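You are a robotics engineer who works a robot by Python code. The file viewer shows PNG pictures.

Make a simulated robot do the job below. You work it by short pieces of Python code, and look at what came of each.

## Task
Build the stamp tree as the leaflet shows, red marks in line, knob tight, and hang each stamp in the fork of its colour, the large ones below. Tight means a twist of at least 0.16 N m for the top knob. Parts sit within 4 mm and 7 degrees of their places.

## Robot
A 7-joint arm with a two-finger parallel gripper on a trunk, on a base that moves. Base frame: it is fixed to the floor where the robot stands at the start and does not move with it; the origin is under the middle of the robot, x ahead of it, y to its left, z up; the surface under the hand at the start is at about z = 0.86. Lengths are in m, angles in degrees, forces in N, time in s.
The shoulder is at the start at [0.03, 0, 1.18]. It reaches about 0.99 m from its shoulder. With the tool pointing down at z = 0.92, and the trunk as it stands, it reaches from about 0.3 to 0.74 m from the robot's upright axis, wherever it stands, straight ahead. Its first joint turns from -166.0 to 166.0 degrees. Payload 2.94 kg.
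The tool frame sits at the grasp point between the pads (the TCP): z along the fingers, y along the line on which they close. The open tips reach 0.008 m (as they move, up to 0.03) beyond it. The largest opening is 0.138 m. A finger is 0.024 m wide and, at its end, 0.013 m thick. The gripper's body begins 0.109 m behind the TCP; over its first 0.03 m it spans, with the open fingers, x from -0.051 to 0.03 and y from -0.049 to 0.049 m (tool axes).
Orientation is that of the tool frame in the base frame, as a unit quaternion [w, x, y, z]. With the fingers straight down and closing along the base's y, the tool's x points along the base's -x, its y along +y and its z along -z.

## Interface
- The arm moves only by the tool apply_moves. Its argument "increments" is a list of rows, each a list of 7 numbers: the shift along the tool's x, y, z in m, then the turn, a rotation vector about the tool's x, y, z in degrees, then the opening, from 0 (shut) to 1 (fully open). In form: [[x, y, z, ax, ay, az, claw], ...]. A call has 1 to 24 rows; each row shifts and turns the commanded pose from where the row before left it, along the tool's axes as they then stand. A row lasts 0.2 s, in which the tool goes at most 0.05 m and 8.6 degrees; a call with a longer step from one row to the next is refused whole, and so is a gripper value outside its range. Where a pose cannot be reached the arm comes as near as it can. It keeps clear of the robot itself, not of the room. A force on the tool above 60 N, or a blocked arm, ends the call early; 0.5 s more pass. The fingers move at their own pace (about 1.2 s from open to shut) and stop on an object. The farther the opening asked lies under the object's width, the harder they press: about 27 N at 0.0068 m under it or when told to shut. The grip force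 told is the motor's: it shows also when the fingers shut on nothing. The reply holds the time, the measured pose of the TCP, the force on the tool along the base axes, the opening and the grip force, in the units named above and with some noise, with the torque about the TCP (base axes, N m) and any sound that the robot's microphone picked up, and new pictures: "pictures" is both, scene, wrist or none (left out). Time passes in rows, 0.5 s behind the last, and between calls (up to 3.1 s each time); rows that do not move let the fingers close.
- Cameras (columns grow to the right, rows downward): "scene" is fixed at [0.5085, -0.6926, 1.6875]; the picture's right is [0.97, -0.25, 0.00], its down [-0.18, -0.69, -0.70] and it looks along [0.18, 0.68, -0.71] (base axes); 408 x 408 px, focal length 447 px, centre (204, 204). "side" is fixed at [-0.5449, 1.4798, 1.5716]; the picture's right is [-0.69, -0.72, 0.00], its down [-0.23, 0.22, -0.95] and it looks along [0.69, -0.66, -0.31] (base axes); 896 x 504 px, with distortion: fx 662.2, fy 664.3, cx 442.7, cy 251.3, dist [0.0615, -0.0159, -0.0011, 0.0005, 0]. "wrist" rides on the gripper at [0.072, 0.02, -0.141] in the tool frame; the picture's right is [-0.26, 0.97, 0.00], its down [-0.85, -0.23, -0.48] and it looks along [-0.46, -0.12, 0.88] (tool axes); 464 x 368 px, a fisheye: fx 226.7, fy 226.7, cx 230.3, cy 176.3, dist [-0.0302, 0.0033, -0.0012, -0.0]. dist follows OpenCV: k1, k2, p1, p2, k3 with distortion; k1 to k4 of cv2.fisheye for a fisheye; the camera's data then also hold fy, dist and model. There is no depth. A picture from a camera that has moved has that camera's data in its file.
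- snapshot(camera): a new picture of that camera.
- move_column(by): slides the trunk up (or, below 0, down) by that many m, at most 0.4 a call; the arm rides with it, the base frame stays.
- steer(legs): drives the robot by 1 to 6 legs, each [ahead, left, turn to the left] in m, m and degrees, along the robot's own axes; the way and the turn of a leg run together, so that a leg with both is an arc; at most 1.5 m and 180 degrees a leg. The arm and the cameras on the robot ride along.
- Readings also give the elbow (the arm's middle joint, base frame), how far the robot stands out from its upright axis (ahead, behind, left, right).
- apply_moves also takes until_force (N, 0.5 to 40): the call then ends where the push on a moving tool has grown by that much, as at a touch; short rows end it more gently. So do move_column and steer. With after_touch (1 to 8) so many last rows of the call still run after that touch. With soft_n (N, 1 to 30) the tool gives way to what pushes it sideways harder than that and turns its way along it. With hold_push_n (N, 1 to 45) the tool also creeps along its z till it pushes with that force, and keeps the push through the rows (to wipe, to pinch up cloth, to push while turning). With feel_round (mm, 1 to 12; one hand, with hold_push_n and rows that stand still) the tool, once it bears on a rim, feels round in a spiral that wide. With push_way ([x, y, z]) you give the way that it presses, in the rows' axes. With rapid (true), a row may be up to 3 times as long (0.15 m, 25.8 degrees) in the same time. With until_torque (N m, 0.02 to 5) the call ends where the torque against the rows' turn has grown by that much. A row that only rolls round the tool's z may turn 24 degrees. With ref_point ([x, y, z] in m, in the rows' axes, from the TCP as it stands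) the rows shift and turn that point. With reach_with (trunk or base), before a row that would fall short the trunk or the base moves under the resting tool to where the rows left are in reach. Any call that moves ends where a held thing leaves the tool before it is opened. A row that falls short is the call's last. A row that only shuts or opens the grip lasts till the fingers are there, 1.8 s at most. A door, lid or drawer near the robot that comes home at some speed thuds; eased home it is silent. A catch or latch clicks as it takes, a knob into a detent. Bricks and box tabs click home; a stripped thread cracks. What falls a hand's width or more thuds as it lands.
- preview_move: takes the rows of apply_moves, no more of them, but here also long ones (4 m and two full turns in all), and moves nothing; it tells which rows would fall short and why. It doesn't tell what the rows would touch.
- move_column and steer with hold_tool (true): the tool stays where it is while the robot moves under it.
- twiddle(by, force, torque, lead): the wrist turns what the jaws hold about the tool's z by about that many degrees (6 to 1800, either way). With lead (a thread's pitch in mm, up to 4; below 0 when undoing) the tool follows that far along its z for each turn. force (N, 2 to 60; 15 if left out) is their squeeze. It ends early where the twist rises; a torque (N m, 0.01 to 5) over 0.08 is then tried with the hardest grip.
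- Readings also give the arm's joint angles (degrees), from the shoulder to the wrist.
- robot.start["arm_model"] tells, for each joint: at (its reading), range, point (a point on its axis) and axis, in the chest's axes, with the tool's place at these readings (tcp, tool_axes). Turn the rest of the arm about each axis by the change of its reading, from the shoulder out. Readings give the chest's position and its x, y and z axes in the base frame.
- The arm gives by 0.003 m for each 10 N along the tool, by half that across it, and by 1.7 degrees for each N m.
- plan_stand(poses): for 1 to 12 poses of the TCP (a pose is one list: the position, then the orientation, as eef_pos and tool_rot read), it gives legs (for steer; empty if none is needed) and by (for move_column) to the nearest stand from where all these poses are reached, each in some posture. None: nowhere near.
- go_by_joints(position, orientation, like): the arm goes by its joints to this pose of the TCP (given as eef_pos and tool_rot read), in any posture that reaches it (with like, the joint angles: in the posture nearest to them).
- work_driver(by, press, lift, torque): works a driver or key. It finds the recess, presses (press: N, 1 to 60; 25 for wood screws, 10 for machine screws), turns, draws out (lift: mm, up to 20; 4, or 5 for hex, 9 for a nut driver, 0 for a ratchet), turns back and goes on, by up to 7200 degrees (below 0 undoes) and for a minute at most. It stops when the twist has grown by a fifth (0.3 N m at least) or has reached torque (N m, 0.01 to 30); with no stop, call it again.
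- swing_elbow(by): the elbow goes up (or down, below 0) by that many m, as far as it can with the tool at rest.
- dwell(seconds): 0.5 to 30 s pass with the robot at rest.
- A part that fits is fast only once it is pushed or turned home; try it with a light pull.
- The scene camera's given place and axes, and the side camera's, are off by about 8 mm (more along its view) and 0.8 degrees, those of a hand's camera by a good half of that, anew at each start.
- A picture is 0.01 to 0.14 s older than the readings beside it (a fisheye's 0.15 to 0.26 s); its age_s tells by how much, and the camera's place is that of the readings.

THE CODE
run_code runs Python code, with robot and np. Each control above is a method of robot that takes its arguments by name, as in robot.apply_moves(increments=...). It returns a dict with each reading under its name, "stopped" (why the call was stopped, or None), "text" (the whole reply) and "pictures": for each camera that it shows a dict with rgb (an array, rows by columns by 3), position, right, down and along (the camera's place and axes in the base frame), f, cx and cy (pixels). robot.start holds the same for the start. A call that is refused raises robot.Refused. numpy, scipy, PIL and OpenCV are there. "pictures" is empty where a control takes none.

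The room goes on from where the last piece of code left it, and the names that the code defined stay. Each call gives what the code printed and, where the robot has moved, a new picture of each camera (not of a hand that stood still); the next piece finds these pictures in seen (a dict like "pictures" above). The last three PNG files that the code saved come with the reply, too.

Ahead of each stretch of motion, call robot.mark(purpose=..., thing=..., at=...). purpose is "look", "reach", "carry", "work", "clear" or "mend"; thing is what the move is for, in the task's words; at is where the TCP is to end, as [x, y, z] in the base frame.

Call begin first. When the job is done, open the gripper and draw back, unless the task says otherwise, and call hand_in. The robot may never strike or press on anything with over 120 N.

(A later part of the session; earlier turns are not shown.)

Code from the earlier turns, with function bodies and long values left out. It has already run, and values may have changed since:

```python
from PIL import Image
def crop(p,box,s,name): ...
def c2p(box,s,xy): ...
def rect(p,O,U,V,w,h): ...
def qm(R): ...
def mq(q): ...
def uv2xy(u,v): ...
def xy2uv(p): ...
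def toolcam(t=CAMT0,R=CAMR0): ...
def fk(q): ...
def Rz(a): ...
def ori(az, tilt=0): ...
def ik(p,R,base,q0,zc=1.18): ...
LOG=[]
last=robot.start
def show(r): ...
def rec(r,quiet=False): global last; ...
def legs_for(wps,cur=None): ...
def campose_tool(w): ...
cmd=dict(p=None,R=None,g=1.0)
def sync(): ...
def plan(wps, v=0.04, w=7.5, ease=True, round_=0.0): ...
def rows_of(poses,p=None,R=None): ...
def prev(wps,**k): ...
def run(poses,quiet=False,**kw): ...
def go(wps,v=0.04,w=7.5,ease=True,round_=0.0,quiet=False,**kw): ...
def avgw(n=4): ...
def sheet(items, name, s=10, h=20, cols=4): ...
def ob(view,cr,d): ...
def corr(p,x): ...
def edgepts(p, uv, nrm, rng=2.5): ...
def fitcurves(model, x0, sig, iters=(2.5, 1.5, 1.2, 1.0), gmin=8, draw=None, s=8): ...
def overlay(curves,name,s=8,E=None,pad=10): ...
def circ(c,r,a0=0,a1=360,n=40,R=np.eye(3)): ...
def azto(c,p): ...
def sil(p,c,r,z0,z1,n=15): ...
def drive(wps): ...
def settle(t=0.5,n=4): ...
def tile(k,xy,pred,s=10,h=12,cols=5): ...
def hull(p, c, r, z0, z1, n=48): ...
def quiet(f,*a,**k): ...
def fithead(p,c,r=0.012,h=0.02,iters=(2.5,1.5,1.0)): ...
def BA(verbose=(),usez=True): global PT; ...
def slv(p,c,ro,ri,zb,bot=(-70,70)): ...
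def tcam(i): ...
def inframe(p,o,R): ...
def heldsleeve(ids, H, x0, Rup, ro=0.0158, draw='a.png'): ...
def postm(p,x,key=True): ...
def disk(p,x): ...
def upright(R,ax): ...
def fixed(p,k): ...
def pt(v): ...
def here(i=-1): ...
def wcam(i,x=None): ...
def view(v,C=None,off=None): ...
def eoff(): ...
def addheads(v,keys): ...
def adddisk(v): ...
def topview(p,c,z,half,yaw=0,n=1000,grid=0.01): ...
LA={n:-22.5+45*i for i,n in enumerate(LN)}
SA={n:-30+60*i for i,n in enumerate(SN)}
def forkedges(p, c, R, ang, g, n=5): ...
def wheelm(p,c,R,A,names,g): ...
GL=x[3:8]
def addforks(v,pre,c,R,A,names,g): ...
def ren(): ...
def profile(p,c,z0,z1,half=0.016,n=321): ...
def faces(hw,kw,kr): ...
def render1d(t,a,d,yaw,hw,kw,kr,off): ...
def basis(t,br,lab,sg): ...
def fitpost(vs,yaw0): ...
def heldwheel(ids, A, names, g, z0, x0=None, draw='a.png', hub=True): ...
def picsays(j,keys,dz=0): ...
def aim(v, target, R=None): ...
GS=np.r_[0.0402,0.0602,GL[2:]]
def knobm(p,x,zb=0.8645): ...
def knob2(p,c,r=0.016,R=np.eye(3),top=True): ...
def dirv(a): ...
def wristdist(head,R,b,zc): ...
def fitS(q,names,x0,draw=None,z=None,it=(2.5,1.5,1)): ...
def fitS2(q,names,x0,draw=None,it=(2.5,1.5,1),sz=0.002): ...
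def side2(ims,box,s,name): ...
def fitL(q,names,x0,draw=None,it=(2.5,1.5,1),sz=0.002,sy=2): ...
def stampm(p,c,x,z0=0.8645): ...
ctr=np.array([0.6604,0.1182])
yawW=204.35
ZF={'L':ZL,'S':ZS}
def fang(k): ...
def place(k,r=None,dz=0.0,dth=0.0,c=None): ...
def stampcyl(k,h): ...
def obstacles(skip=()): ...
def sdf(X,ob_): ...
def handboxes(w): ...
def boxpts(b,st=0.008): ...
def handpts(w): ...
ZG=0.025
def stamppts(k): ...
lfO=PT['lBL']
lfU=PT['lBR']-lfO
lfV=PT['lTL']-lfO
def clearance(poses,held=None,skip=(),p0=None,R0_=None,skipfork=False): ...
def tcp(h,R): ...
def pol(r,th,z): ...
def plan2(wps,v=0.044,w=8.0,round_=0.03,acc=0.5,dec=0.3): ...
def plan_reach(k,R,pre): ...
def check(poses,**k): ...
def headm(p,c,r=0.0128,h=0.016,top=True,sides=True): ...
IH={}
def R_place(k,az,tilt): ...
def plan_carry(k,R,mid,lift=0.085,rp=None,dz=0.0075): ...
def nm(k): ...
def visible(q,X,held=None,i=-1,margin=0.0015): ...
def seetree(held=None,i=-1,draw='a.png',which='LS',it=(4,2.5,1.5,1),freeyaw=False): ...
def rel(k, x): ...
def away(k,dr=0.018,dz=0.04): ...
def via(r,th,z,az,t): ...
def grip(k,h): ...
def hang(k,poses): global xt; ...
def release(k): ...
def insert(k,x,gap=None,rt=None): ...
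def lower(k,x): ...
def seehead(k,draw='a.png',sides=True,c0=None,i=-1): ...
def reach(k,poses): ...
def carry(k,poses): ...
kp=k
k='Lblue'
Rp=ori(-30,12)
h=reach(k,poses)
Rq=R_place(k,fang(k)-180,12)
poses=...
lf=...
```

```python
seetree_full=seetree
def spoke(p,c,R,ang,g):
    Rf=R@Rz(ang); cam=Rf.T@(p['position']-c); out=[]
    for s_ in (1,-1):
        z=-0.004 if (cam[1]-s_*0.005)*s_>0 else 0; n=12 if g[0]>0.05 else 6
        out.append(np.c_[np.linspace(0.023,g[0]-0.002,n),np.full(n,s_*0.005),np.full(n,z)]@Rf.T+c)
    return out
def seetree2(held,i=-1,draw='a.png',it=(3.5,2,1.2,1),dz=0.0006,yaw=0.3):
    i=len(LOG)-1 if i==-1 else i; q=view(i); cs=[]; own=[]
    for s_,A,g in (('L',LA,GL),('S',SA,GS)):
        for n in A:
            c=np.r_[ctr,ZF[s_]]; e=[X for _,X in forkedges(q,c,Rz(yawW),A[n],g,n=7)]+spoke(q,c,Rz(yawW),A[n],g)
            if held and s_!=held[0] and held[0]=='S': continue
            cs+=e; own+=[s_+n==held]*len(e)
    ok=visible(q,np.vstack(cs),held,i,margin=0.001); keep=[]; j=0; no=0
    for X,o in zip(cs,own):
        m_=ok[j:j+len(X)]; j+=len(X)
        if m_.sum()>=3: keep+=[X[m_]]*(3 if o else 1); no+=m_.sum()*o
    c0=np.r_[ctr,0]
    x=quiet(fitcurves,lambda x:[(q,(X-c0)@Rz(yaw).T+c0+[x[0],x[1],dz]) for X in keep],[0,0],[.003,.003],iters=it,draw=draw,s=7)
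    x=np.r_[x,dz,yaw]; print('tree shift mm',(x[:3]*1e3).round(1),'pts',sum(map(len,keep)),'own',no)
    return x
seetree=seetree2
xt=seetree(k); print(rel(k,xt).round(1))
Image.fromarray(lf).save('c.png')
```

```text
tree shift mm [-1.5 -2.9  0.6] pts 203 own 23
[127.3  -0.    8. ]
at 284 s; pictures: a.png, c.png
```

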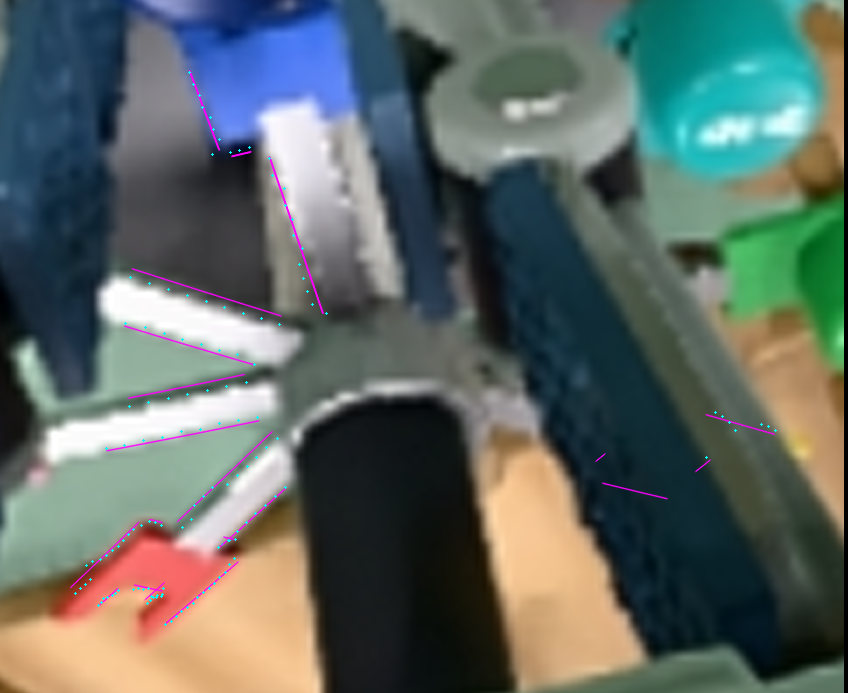

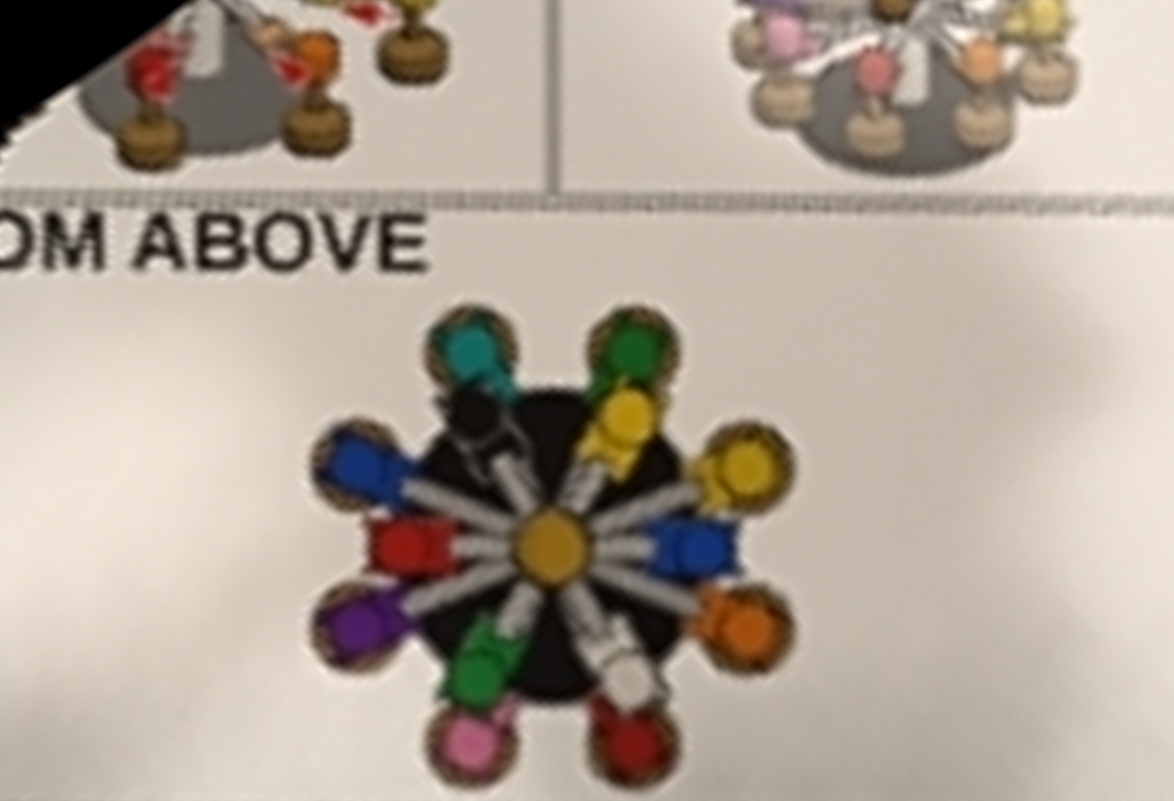

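```python
eU=lfU/np.linalg.norm(lfU); eV=-(lfV-eU*(lfV@eU)); eV/=np.linalg.norm(eV)
cen=lfO+lfU*0.55+lfV*0.40+lfU*0.40*553/lf.shape[1]-lfV*0.38*548/lf.shape[0]
ims=[]
for j in (91,92):
    q=view(j); ims.append(rect(q,cen-eU*0.042-eV*0.042,eU*0.084,eV*0.084,1000,1000))
Image.fromarray(ims[0]).save('a.png'); Image.fromarray(ims[1]).save('b.png')
```

```text
at 284 s; pictures: a.png, b.png
```

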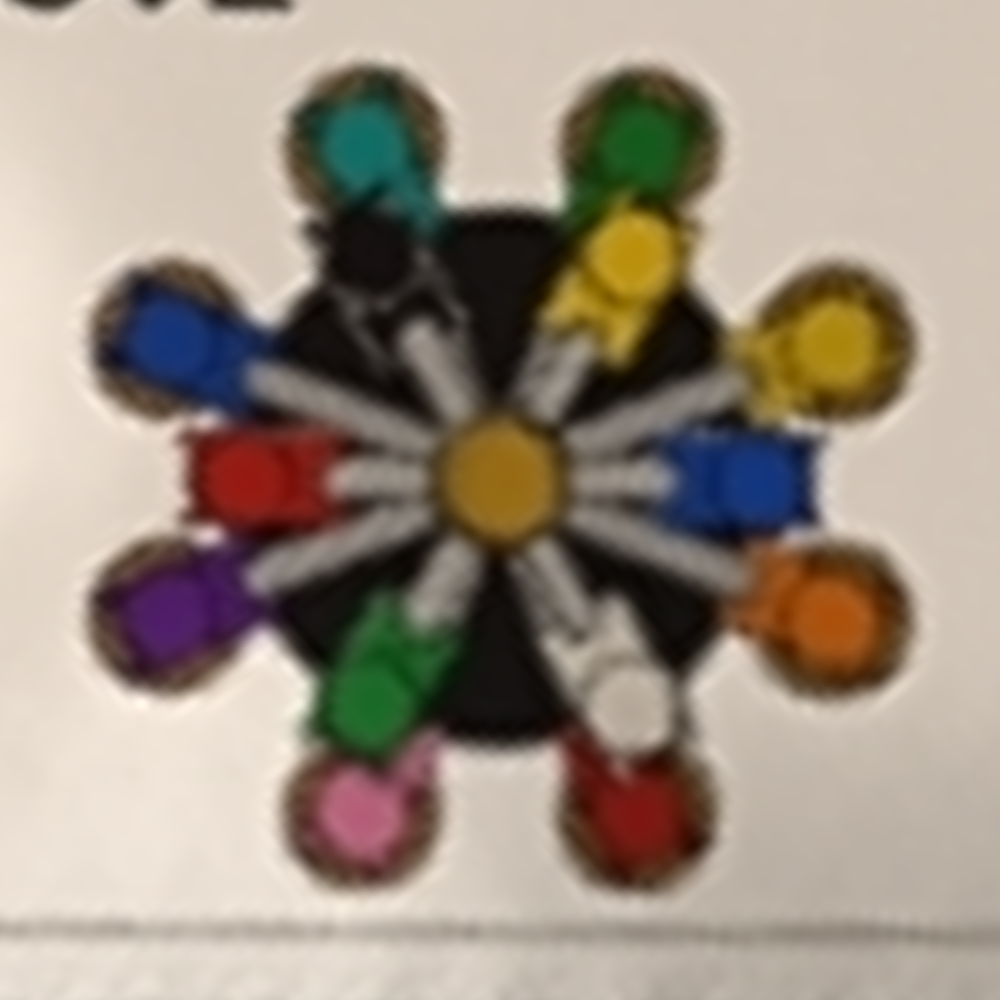

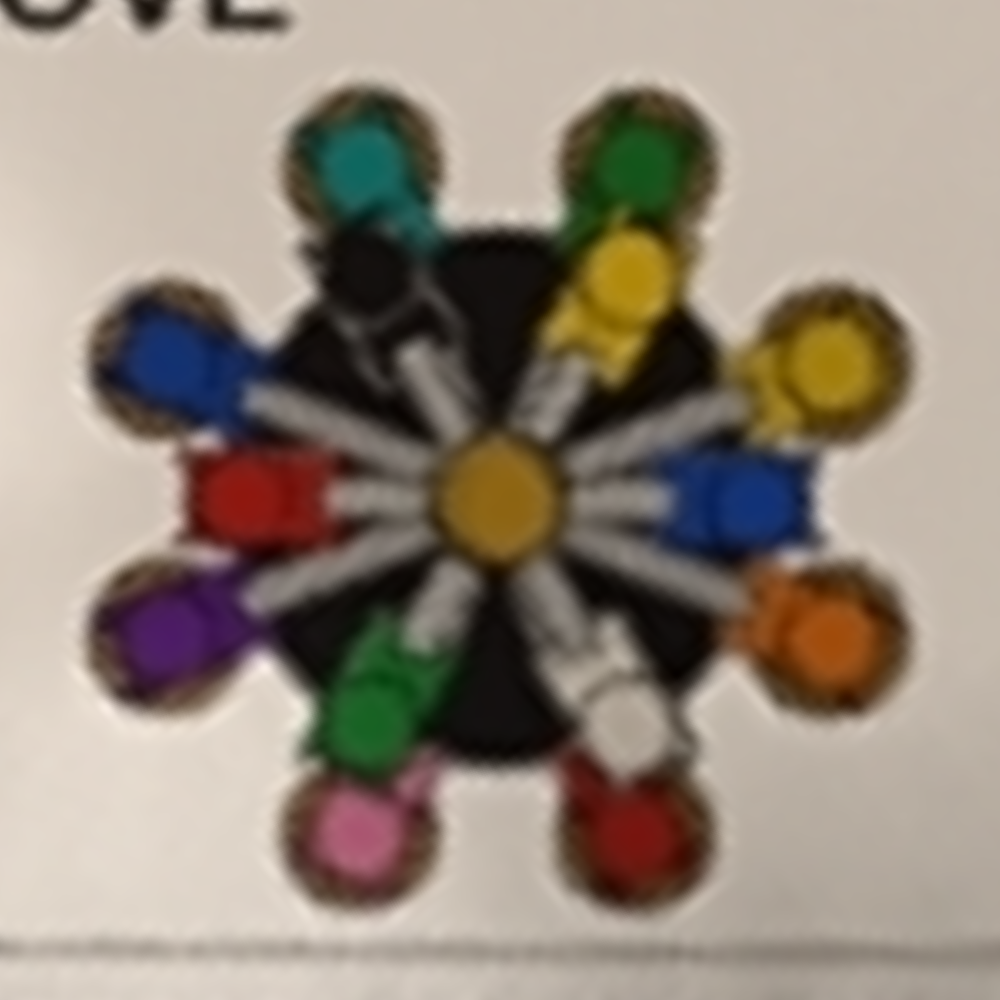

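```python
xt=insert(k,xt)
```

```text
#94 t 286.4 pos [0.6554, 0.2129, 0.9857] F [-0.7, 3.0, -0.5] T [0.15, 0.0, -0.01] open 0.0257 gf 26.6 stop None
  q [-44.0, 48.0, -37.8, 82.4, 19.3, 64.1, 110.3] base [0.1648, -0.0917, 16.8] chest z 1.1776
  >> ["joints allow a turn about the tool's z of: [80.0, -320.0]"]
  cam-derived [0.6554 0.2129 0.9857] err mm [-2.   2.8  2.3] deg [ 0.42 -0.06  0.08]
tree shift mm [-0.6 -4.4  0.6] pts 165 own 18
r,t,gap [95.9  0.4  9.2]
at 286 s; pictures: scene, wrist, side, a.png
```

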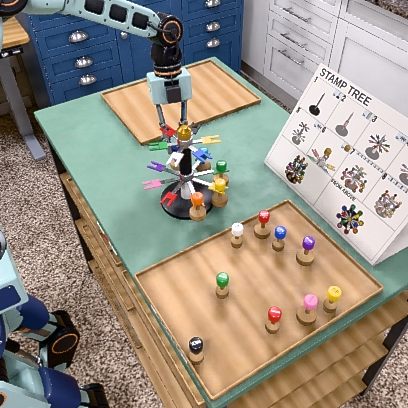

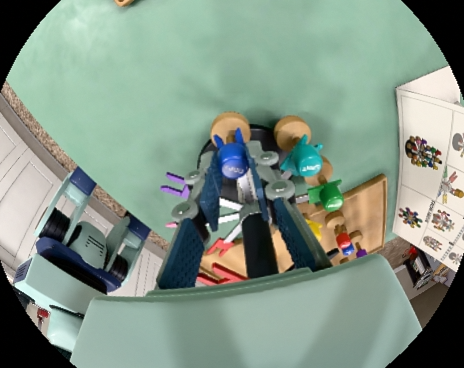

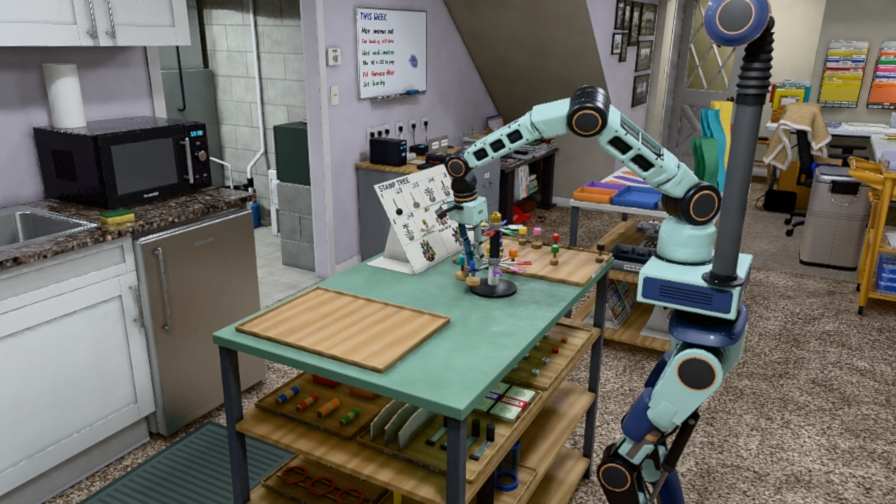

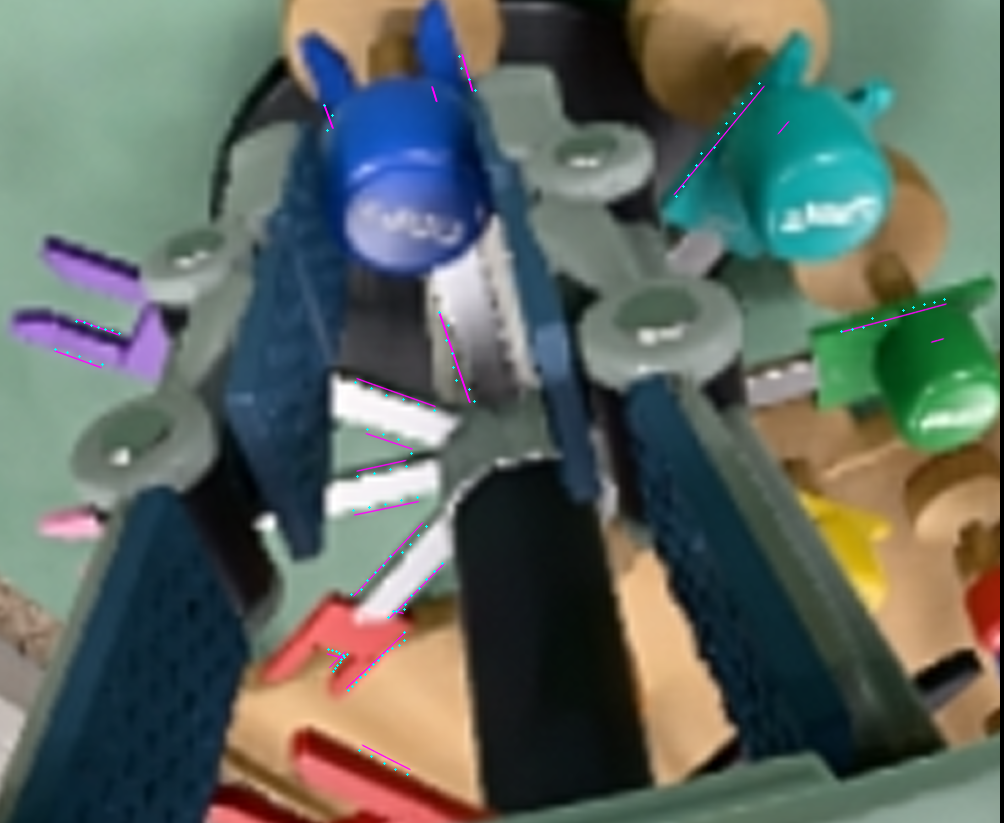

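```python
er=dirv(fang(k)); c=cmd['p'].copy()
run([(c+er*0.0014-[0,0,0.001],cmd['R'],cmd['g']),(c+er*0.0016-[0,0,0.003],cmd['R'],cmd['g'])])
x0=np.array([0,0,0.0006,0.3]); print(rel(k,x0).round(1))
res=go([(cmd['p']-[0,0,0.011],None,None)],v=0.0018,ease=False,until_force=2.2); print(rel(k,x0).round(1))
avgw(3); crop(LOG[-1]['w'],(150,100,350,260),6,'a.png')
```

```text
#95 t 287.2 pos [0.655, 0.2121, 0.9818] F [-0.2, 3.0, 0.1] T [0.08, 0.01, -0.02] open 0.0257 gf 27.0 stop None
  q [-44.0, 48.5, -37.7, 82.2, 19.3, 64.0, 110.5] base [0.1649, -0.0918, 16.8] chest z 1.1776
  >> ["joints allow a turn about the tool's z of: [80.0, -320.0]"]
  cam-derived [0.655  0.2121 0.9818] err mm [-2.3  0.4  1.4] deg [ 0.11 -0.08 -0.01]
[90.7  1.6  5.3]
#96 t 288.8 pos [0.6547, 0.2133, 0.9768] F [0.0, 1.1, 0.9] T [0.01, 0.03, 0.02] open 0.0257 gf 26.7 stop stopped in row 5: the force on the tool changed by as much as was asked; the commanded pose now lies on the row's line, as far along as the tool got
  q [-44.0, 48.9, -37.6, 82.3, 19.4, 63.7, 110.6] base [0.1649, -0.0918, 16.8] chest z 1.1776
  >> ["joints allow a turn about the tool's z of: [80.0, -330.0]", "stopped in row 5: the force on the tool changed by as much as was asked; the commanded pose now lies on the row's line, as far along as the tool got"]
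  cam-derived [0.6547 0.2133 0.9768] err mm [-2.6  1.6  7.4] deg [ 0.03  0.   -0.01]
[91.8  1.9  0.3]
at 289 s; pictures: scene, wrist, side, a.png
```

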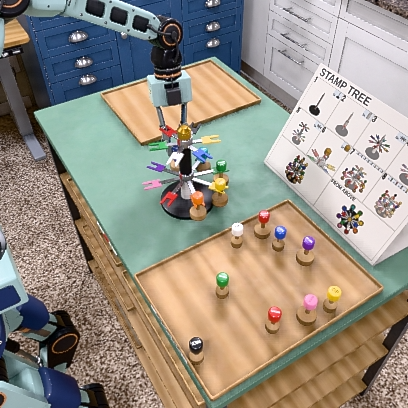

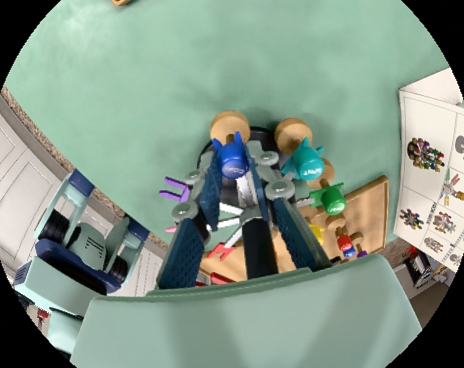

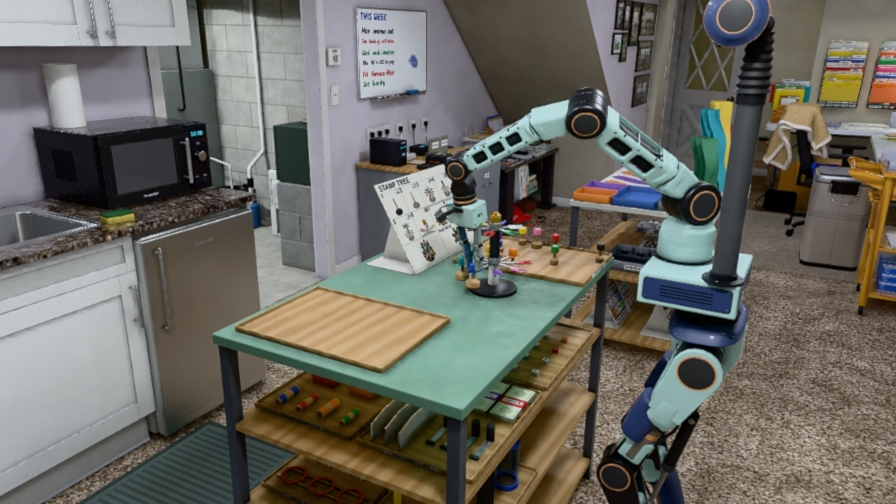

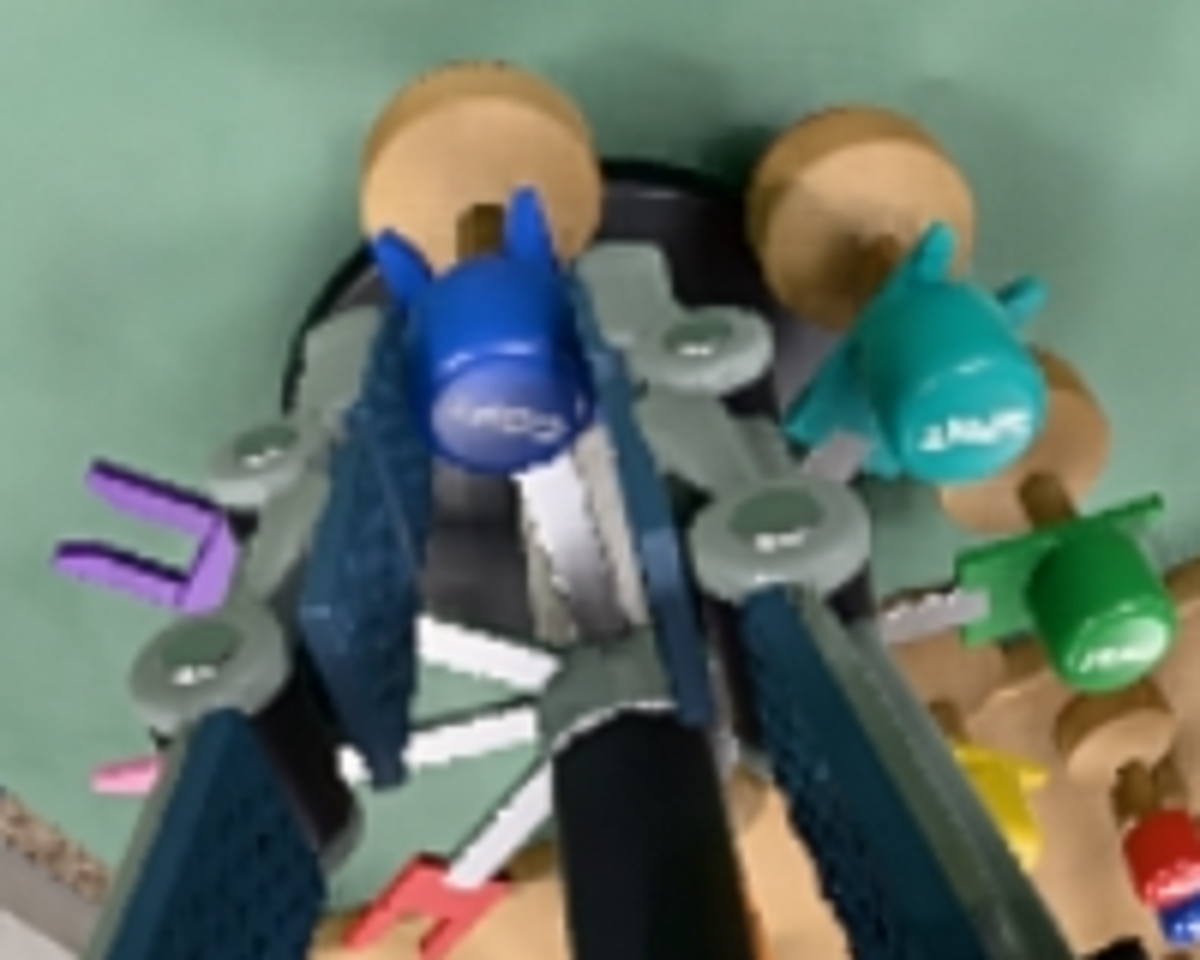

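```python
release(k)
kp=k;k='Lpurple';Rp=ori(-50,12)
poses=plan_reach(k,Rp,[away(kp,0.022,0.05),via(0.15,55,1.005,-78,12),via(0.165,10,1.005,-65,12)]); check(poses,skip=(k,))
print(cmd['p'],last['joint angles'] if 'joint angles' in last else list(last.keys()))
```

```text
F [-0.1, 0.3, 0.6] open 0.0443
([('Lblue', (0.0071, 0)), ('forkLblue', (0.0131, 0)), ('forkSred', (0.0136, 0)), ('forkSblack', (0.0179, 4))], 'wrist 0.588..0.672', 16)
every row is in reach
[0.6547 0.2133 0.9768] [-43.9, 48.8, -37.6, 82.3, 19.3, 63.6, 110.4]
at 289 s; pictures: scene, wrist, side, b.png
```

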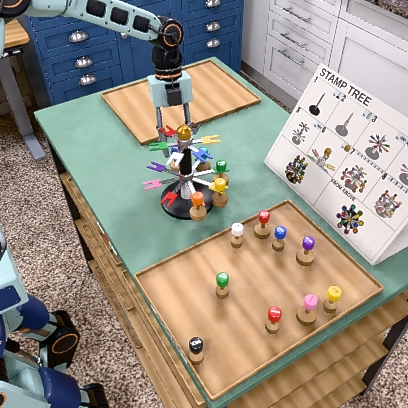

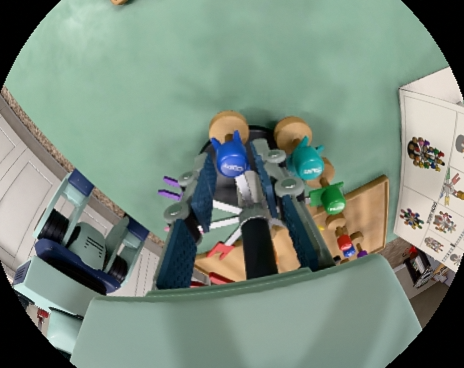

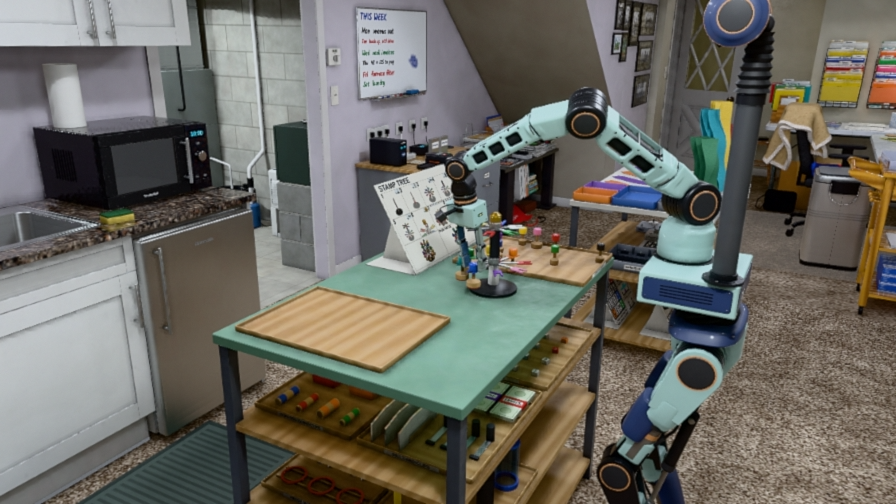

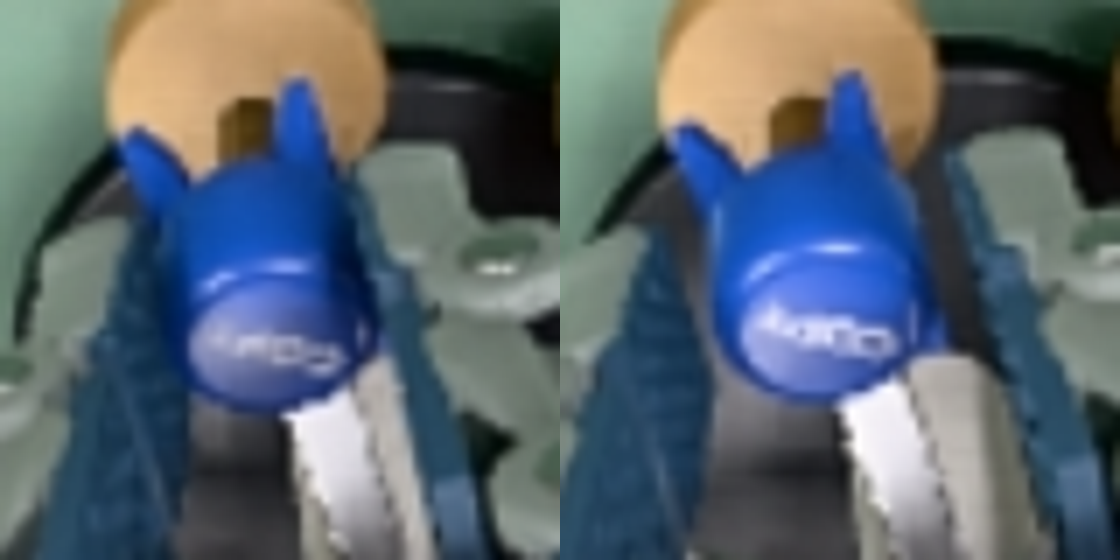

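```python
h=reach(k,poses)
```

```text
#98 t 293.0 pos [0.874, -0.1399, 0.949] F [0.2, 0.5, -0.5] T [0.0, 0.0, 0.02] open 0.0443 gf 0.0 stop None
  q [4.8, 58.6, -27.1, 62.6, 17.4, 54.5, 39.3] base [0.1648, -0.0918, 16.8] chest z 1.1801
  >> ['mean force: [-0.06, -0.15, -0.25]', "joints allow a turn about the tool's z of: [150.0, -240.0]"]
  cam-derived [ 0.874  -0.1399  0.949 ] err mm [ 2.8 -0.8  0.7] deg [ 0.2  -0.12  0.19]
head seen [ 0.8745 -0.1415  0.9238] vs map mm [-0.1  1.7  0. ] in tool mm [ 3.7 -0.7 25. ]
at 293 s; pictures: scene, wrist, side, a.png
```

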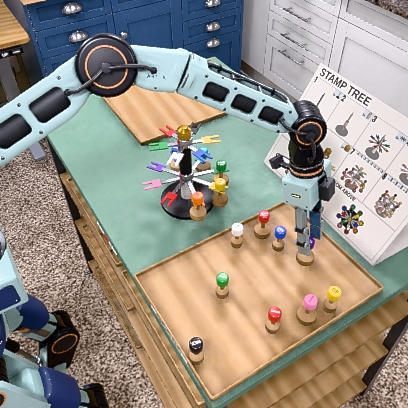

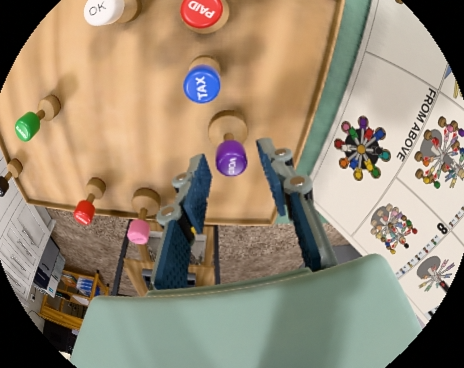

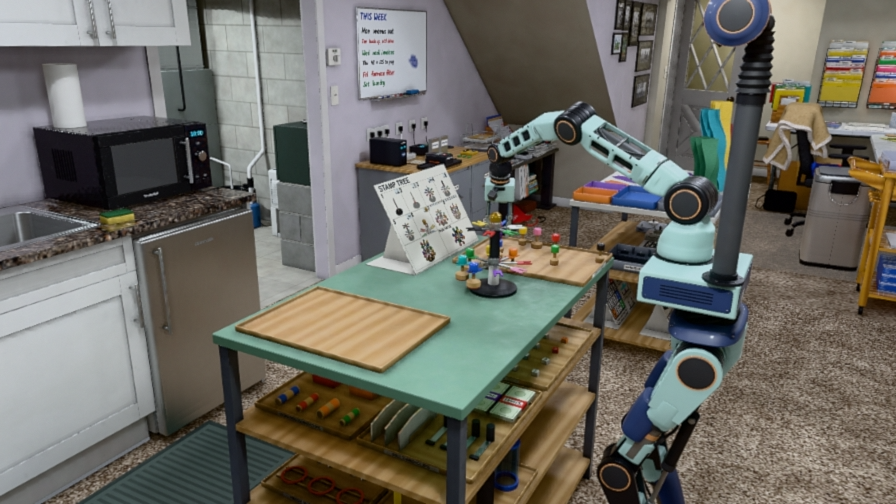

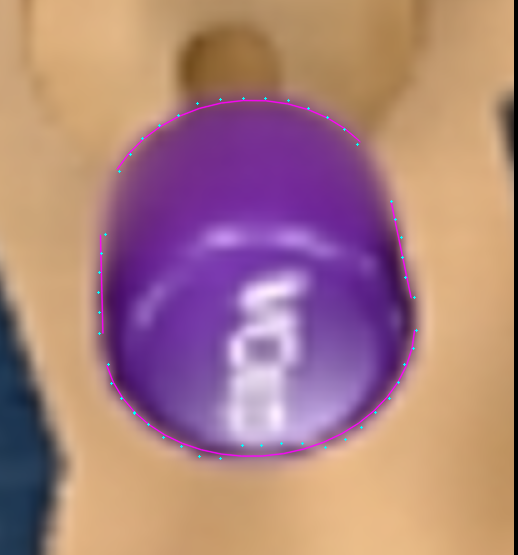

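```python
grip(k,h)
Rq=R_place(k,-43,12); Rm=R_place(k,-47,12)
poses=plan_carry(k,Rq,[(pol(0.165,-115,1.012),Rm),(pol(0.17,-170,1.0),Rq),(pol(0.155,147,0.968),Rq)],lift=0.088); check(poses,held=k)
for p_,R_,g_ in poses: 
    hh=p_+R_@IH['v']-np.r_[ctr,0]; print(round(np.hypot(*hh[:2]),3),round(np.degrees(np.arctan2(hh[1],hh[0])),1),round(hh[2],3))
```

```text
#99 t 293.7 pos [0.8709, -0.1367, 0.9474] F [-0.8, -0.5, -0.3] T [-0.01, -0.01, 0.02] open 0.0258 gf 27.2 stop None
  q [4.3, 58.2, -27.1, 63.6, 17.3, 54.0, 39.5] base [0.1649, -0.0918, 16.8] chest z 1.1801
  >> ["joints allow a turn about the tool's z of: [150.0, -240.0]"]
  cam-derived [ 0.8709 -0.1367  0.9474] err mm [ 2.1  0.9 -0.3] deg [ 0.15 -0.22  0.2 ]
in hand mm [ 1.2  0.6 23.9] from before [-0.9 -0.4 24.3]
([('forkLpurple', (0.007, 18)), ('forkLred', (0.021, 11)), ('Sblue', (0.0247, 3)), ('forkLpink', (0.0247, 14))], 'wrist 0.348..0.644', 19)
every row is in reach
0.335 -50.4 0.943
0.335 -50.4 0.982
0.323 -51.6 1.01
0.289 -55.6 1.012
0.256 -61.0 1.012
0.225 -67.9 1.012
0.199 -76.8 1.012
0.178 -88.1 1.013
0.166 -101.6 1.013
0.161 -116.0 1.012
0.15 -130.9 1.009
0.149 -147.0 1.006
0.159 -162.3 1.003
0.162 -175.3 0.996
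0.152 170.4 0.986
0.151 155.0 0.975
0.144 145.0 0.967
0.13 139.5 0.962
0.123 136.8 0.96
at 294 s; pictures: scene, wrist, side, b.png
```

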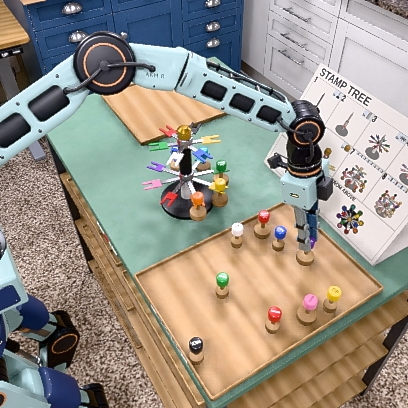

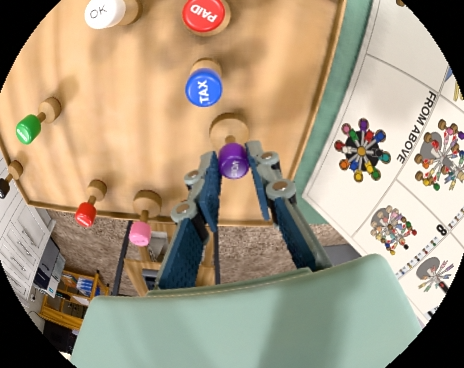

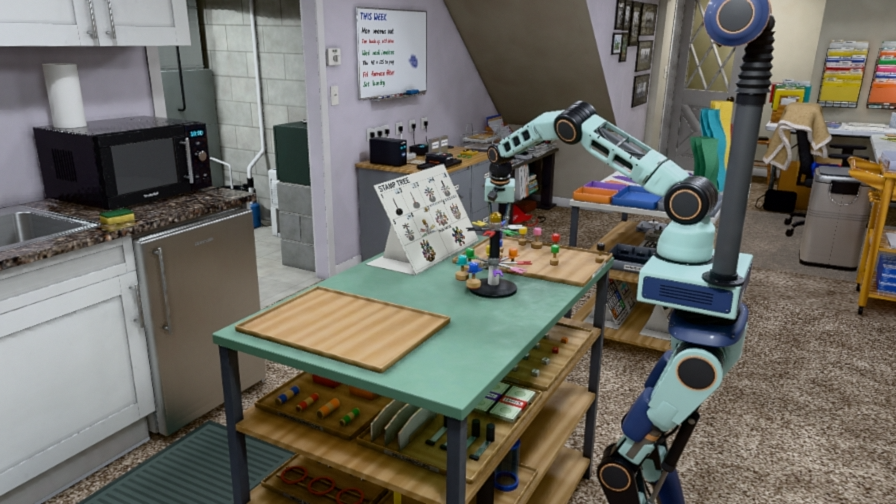

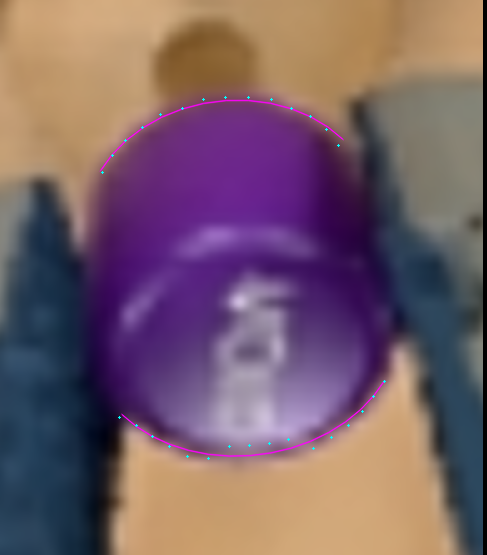

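```python
xt=carry(k,poses); x0=np.array([0,0,0.0006,0.3]); print('map',rel(k,x0).round(1))
```

```text
#100 t 298.0 pos [0.5654, 0.206, 0.9834] F [-0.4, 0.5, 0.3] T [0.02, 0.02, -0.03] open 0.0258 gf 27.3 stop None
  q [-47.7, 29.5, -24.7, 109.4, -0.2, 42.3, 85.9] base [0.1648, -0.0918, 16.8] chest z 1.1783
  >> ['mean force: [0.3, 0.43, -0.04]', "joints allow a turn about the tool's z of: [140.0, -310.0]"]
  cam-derived [0.5654 0.206  0.9834] err mm [-1.3  0.7 -0.5] deg [0.03 0.04 0.11]
tree shift mm [-1.6 -0.4  0.6] pts 183 own 24
in hand now [ 1.2  0.6 23.9] assumed [ 0.1  0.4 24.1]
r,t,gap [123.5  -1.6   6.4]
map [124.5  -0.3   6.4]
at 298 s; pictures: scene, wrist, side, a.png, c.png
```

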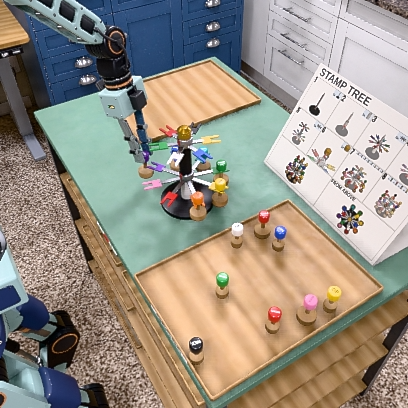

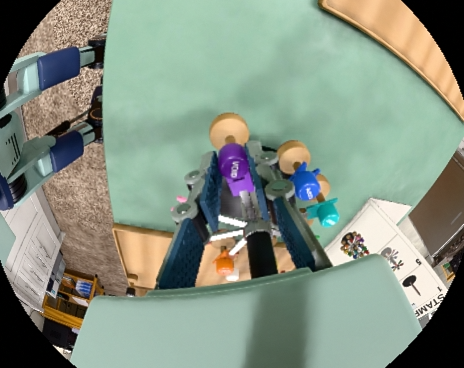

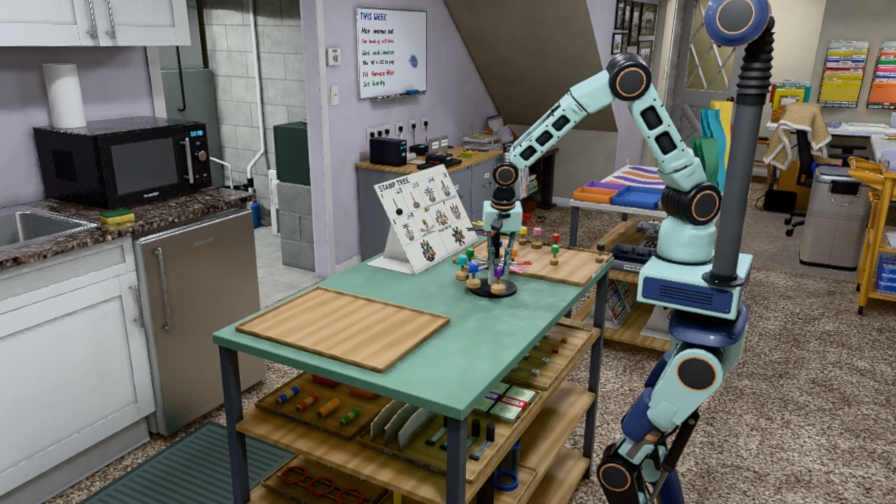

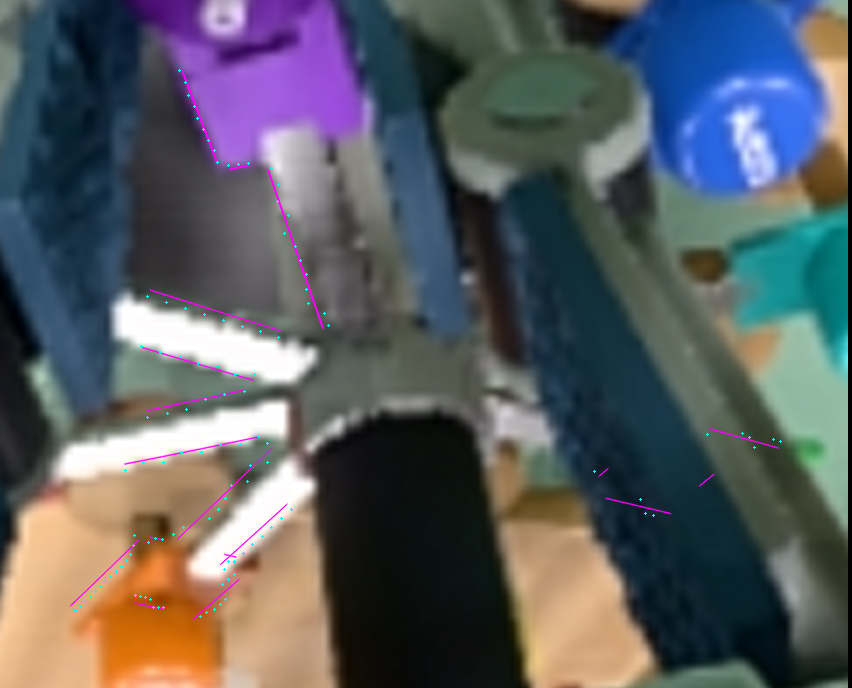

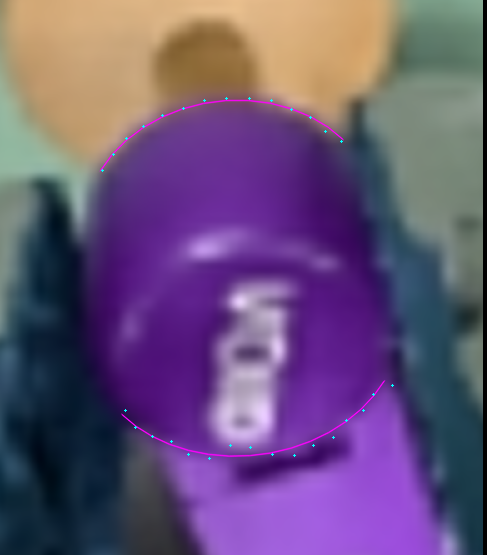

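```python
def mix(k,x):
    # tangential shift from the picture, radial from the map (with a share of the picture)
    er=dirv(fang(k)); s=np.r_[x[:2],0]; s=s-er*(s@er)*0.7
    return np.r_[s[:2],x[2],x[3]]
xt=insert(k,mix(k,xt)); xm=mix(k,xt); r,t,g=rel(k,xm); print('mix',r,t,g,'map',rel(k,x0).round(1))
assert not last['stopped'] and abs(r-92)<4 and abs(t)<2.2
res=lower(k,xm); avgw(4); crop(LOG[-1]['w'],(170,100,300,230),6,'b.png')
```

```text
#101 t 300.0 pos [0.5899, 0.181, 0.9835] F [-1.0, 0.4, -0.5] T [0.06, 0.02, 0.0] open 0.0258 gf 27.3 stop None
  q [-43.7, 29.6, -24.7, 109.2, 0.2, 41.6, 81.6] base [0.1648, -0.0918, 16.8] chest z 1.1783
  >> ["joints allow a turn about the tool's z of: [140.0, -300.0]"]
  cam-derived [0.5899 0.181  0.9835] err mm [ 0.7 -1.6 -0.4] deg [0.07 0.14 0.11]
tree shift mm [ 1.7 -3.7  0.6] pts 159 own 21
r,t,gap [93.4 -0.2  6.5]
mix 90.69906246167415 -0.15939780327103273 6.487926086360396 map [89.6  1.4  6.5]
#102 t 301.8 pos [0.5873, 0.1822, 0.9772] F [0.8, -0.1, 1.3] T [0.01, -0.08, -0.01] open 0.0258 gf 26.8 stop stopped in row 6: the force on the tool changed by as much as was asked; the commanded pose now lies on the row's line, as far along as the tool got
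  q [-43.7, 30.4, -24.6, 109.4, 0.4, 40.7, 81.9] base [0.1648, -0.0918, 16.8] chest z 1.1782
  >> ["joints allow a turn about the tool's z of: [140.0, -300.0]", "stopped in row 6: the force on the tool changed by as much as was asked; the commanded pose now lies on the row's line, as far along as the tool got"]
  cam-derived [0.5873 0.1822 0.9772] err mm [-0.9 -1.3  3.8] deg [-0.12 -0.03  0.1 ]
r,t,gap [93.3  0.7  0.2]
at 302 s; pictures: scene, wrist, side, a.png, b.png
```

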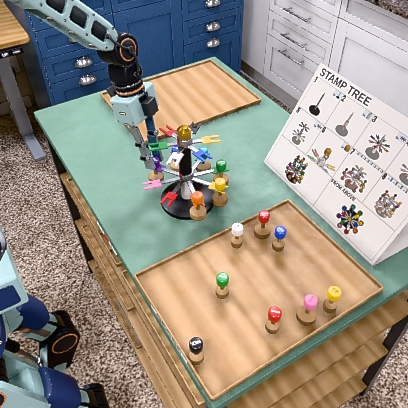

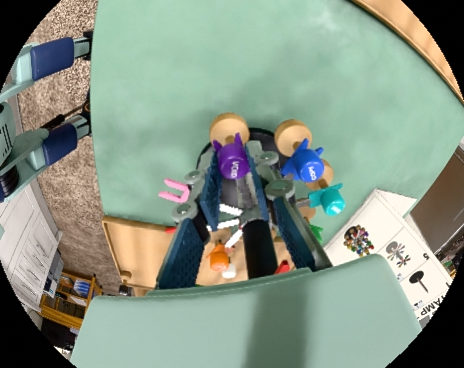

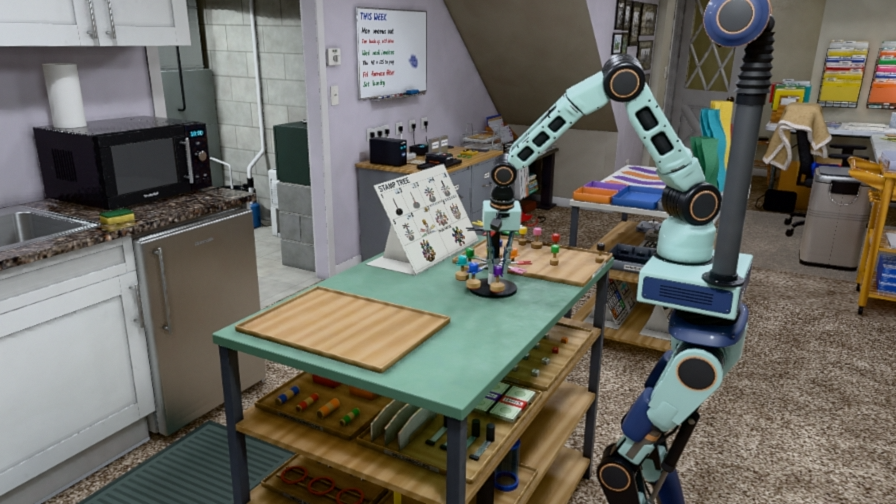

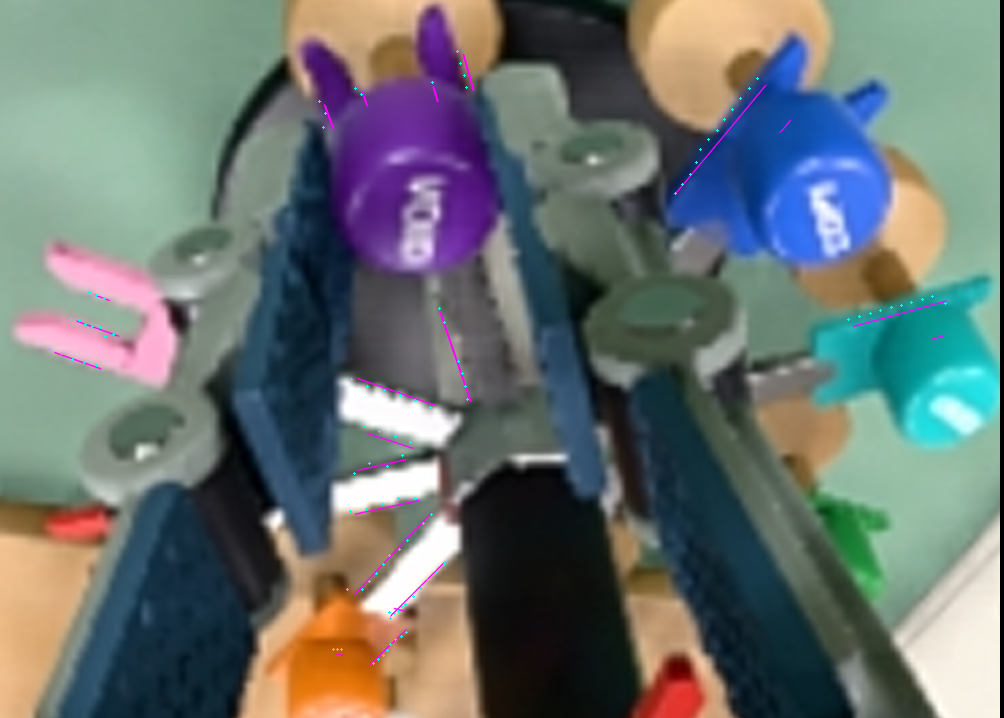

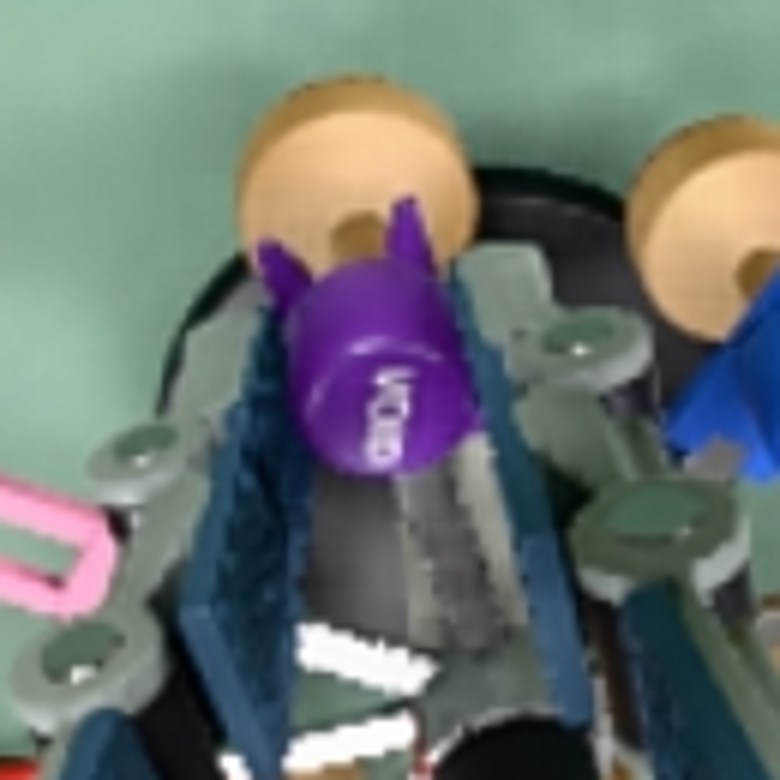

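```python
c=cmd['p']-dirv(fang(k))*0.0016+[0,0,0.0002]
run([(c,cmd['R'],cmd['g'])]); print(rel(k,xm).round(1))
release(k)
kp=k;k='Lpink';Rp=ori(-5,12)
poses=plan_reach(k,Rp,[away(kp,0.022,0.04),via(0.155,165,1.0,-35,12),via(0.155,205,1.0,-25,12),via(0.17,250,1.0,-15,12)]); check(poses,skip=(k,))
for p_,R_,g_ in poses: 
    hh=p_+R_[:,2]*ZG-np.r_[ctr,0]; print(round(np.hypot(*hh[:2]),3),round(np.degrees(np.arctan2(hh[1],hh[0])),1),round(hh[2],3))
```

```text
#103 t 302.1 pos [0.5874, 0.1824, 0.978] F [-1.4, 0.6, 2.1] T [0.1, -0.01, 0.0] open 0.0258 gf 26.3 stop None
  q [-43.5, 30.3, -24.5, 109.4, 0.4, 40.7, 81.6] base [0.1648, -0.0918, 16.8] chest z 1.1783
  >> ["joints allow a turn about the tool's z of: [140.0, -300.0]"]
  cam-derived [0.5874 0.1824 0.978 ] err mm [-1.1  1.3  0.6] deg [0.15 0.06 0.01]
[93.4  0.5  1. ]
F [-0.1, -0.5, 0.0] open 0.044
([('Lpurple', (0.0067, 0)), ('forkLpurple', (0.013, 0)), ('forkSred', (0.013, 0)), ('forkSgreen', (0.0206, 0))], 'wrist 0.334..0.595', 19)
every row is in reach
0.1 138.7 0.97
0.118 145.2 0.993
0.142 160.0 0.998
0.149 173.7 1.0
0.146 -169.7 1.0
0.151 -153.9 1.0
0.149 -137.9 1.0
0.156 -122.0 1.0
0.173 -108.3 0.999
0.198 -97.7 0.997
0.229 -89.7 0.994
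0.263 -83.7 0.991
0.299 -79.1 0.987
0.337 -75.5 0.984
0.375 -72.7 0.981
0.413 -70.4 0.977
0.427 -69.3 0.955
0.429 -68.7 0.933
0.43 -68.5 0.924
at 303 s; pictures: scene, wrist, side, b.png
```

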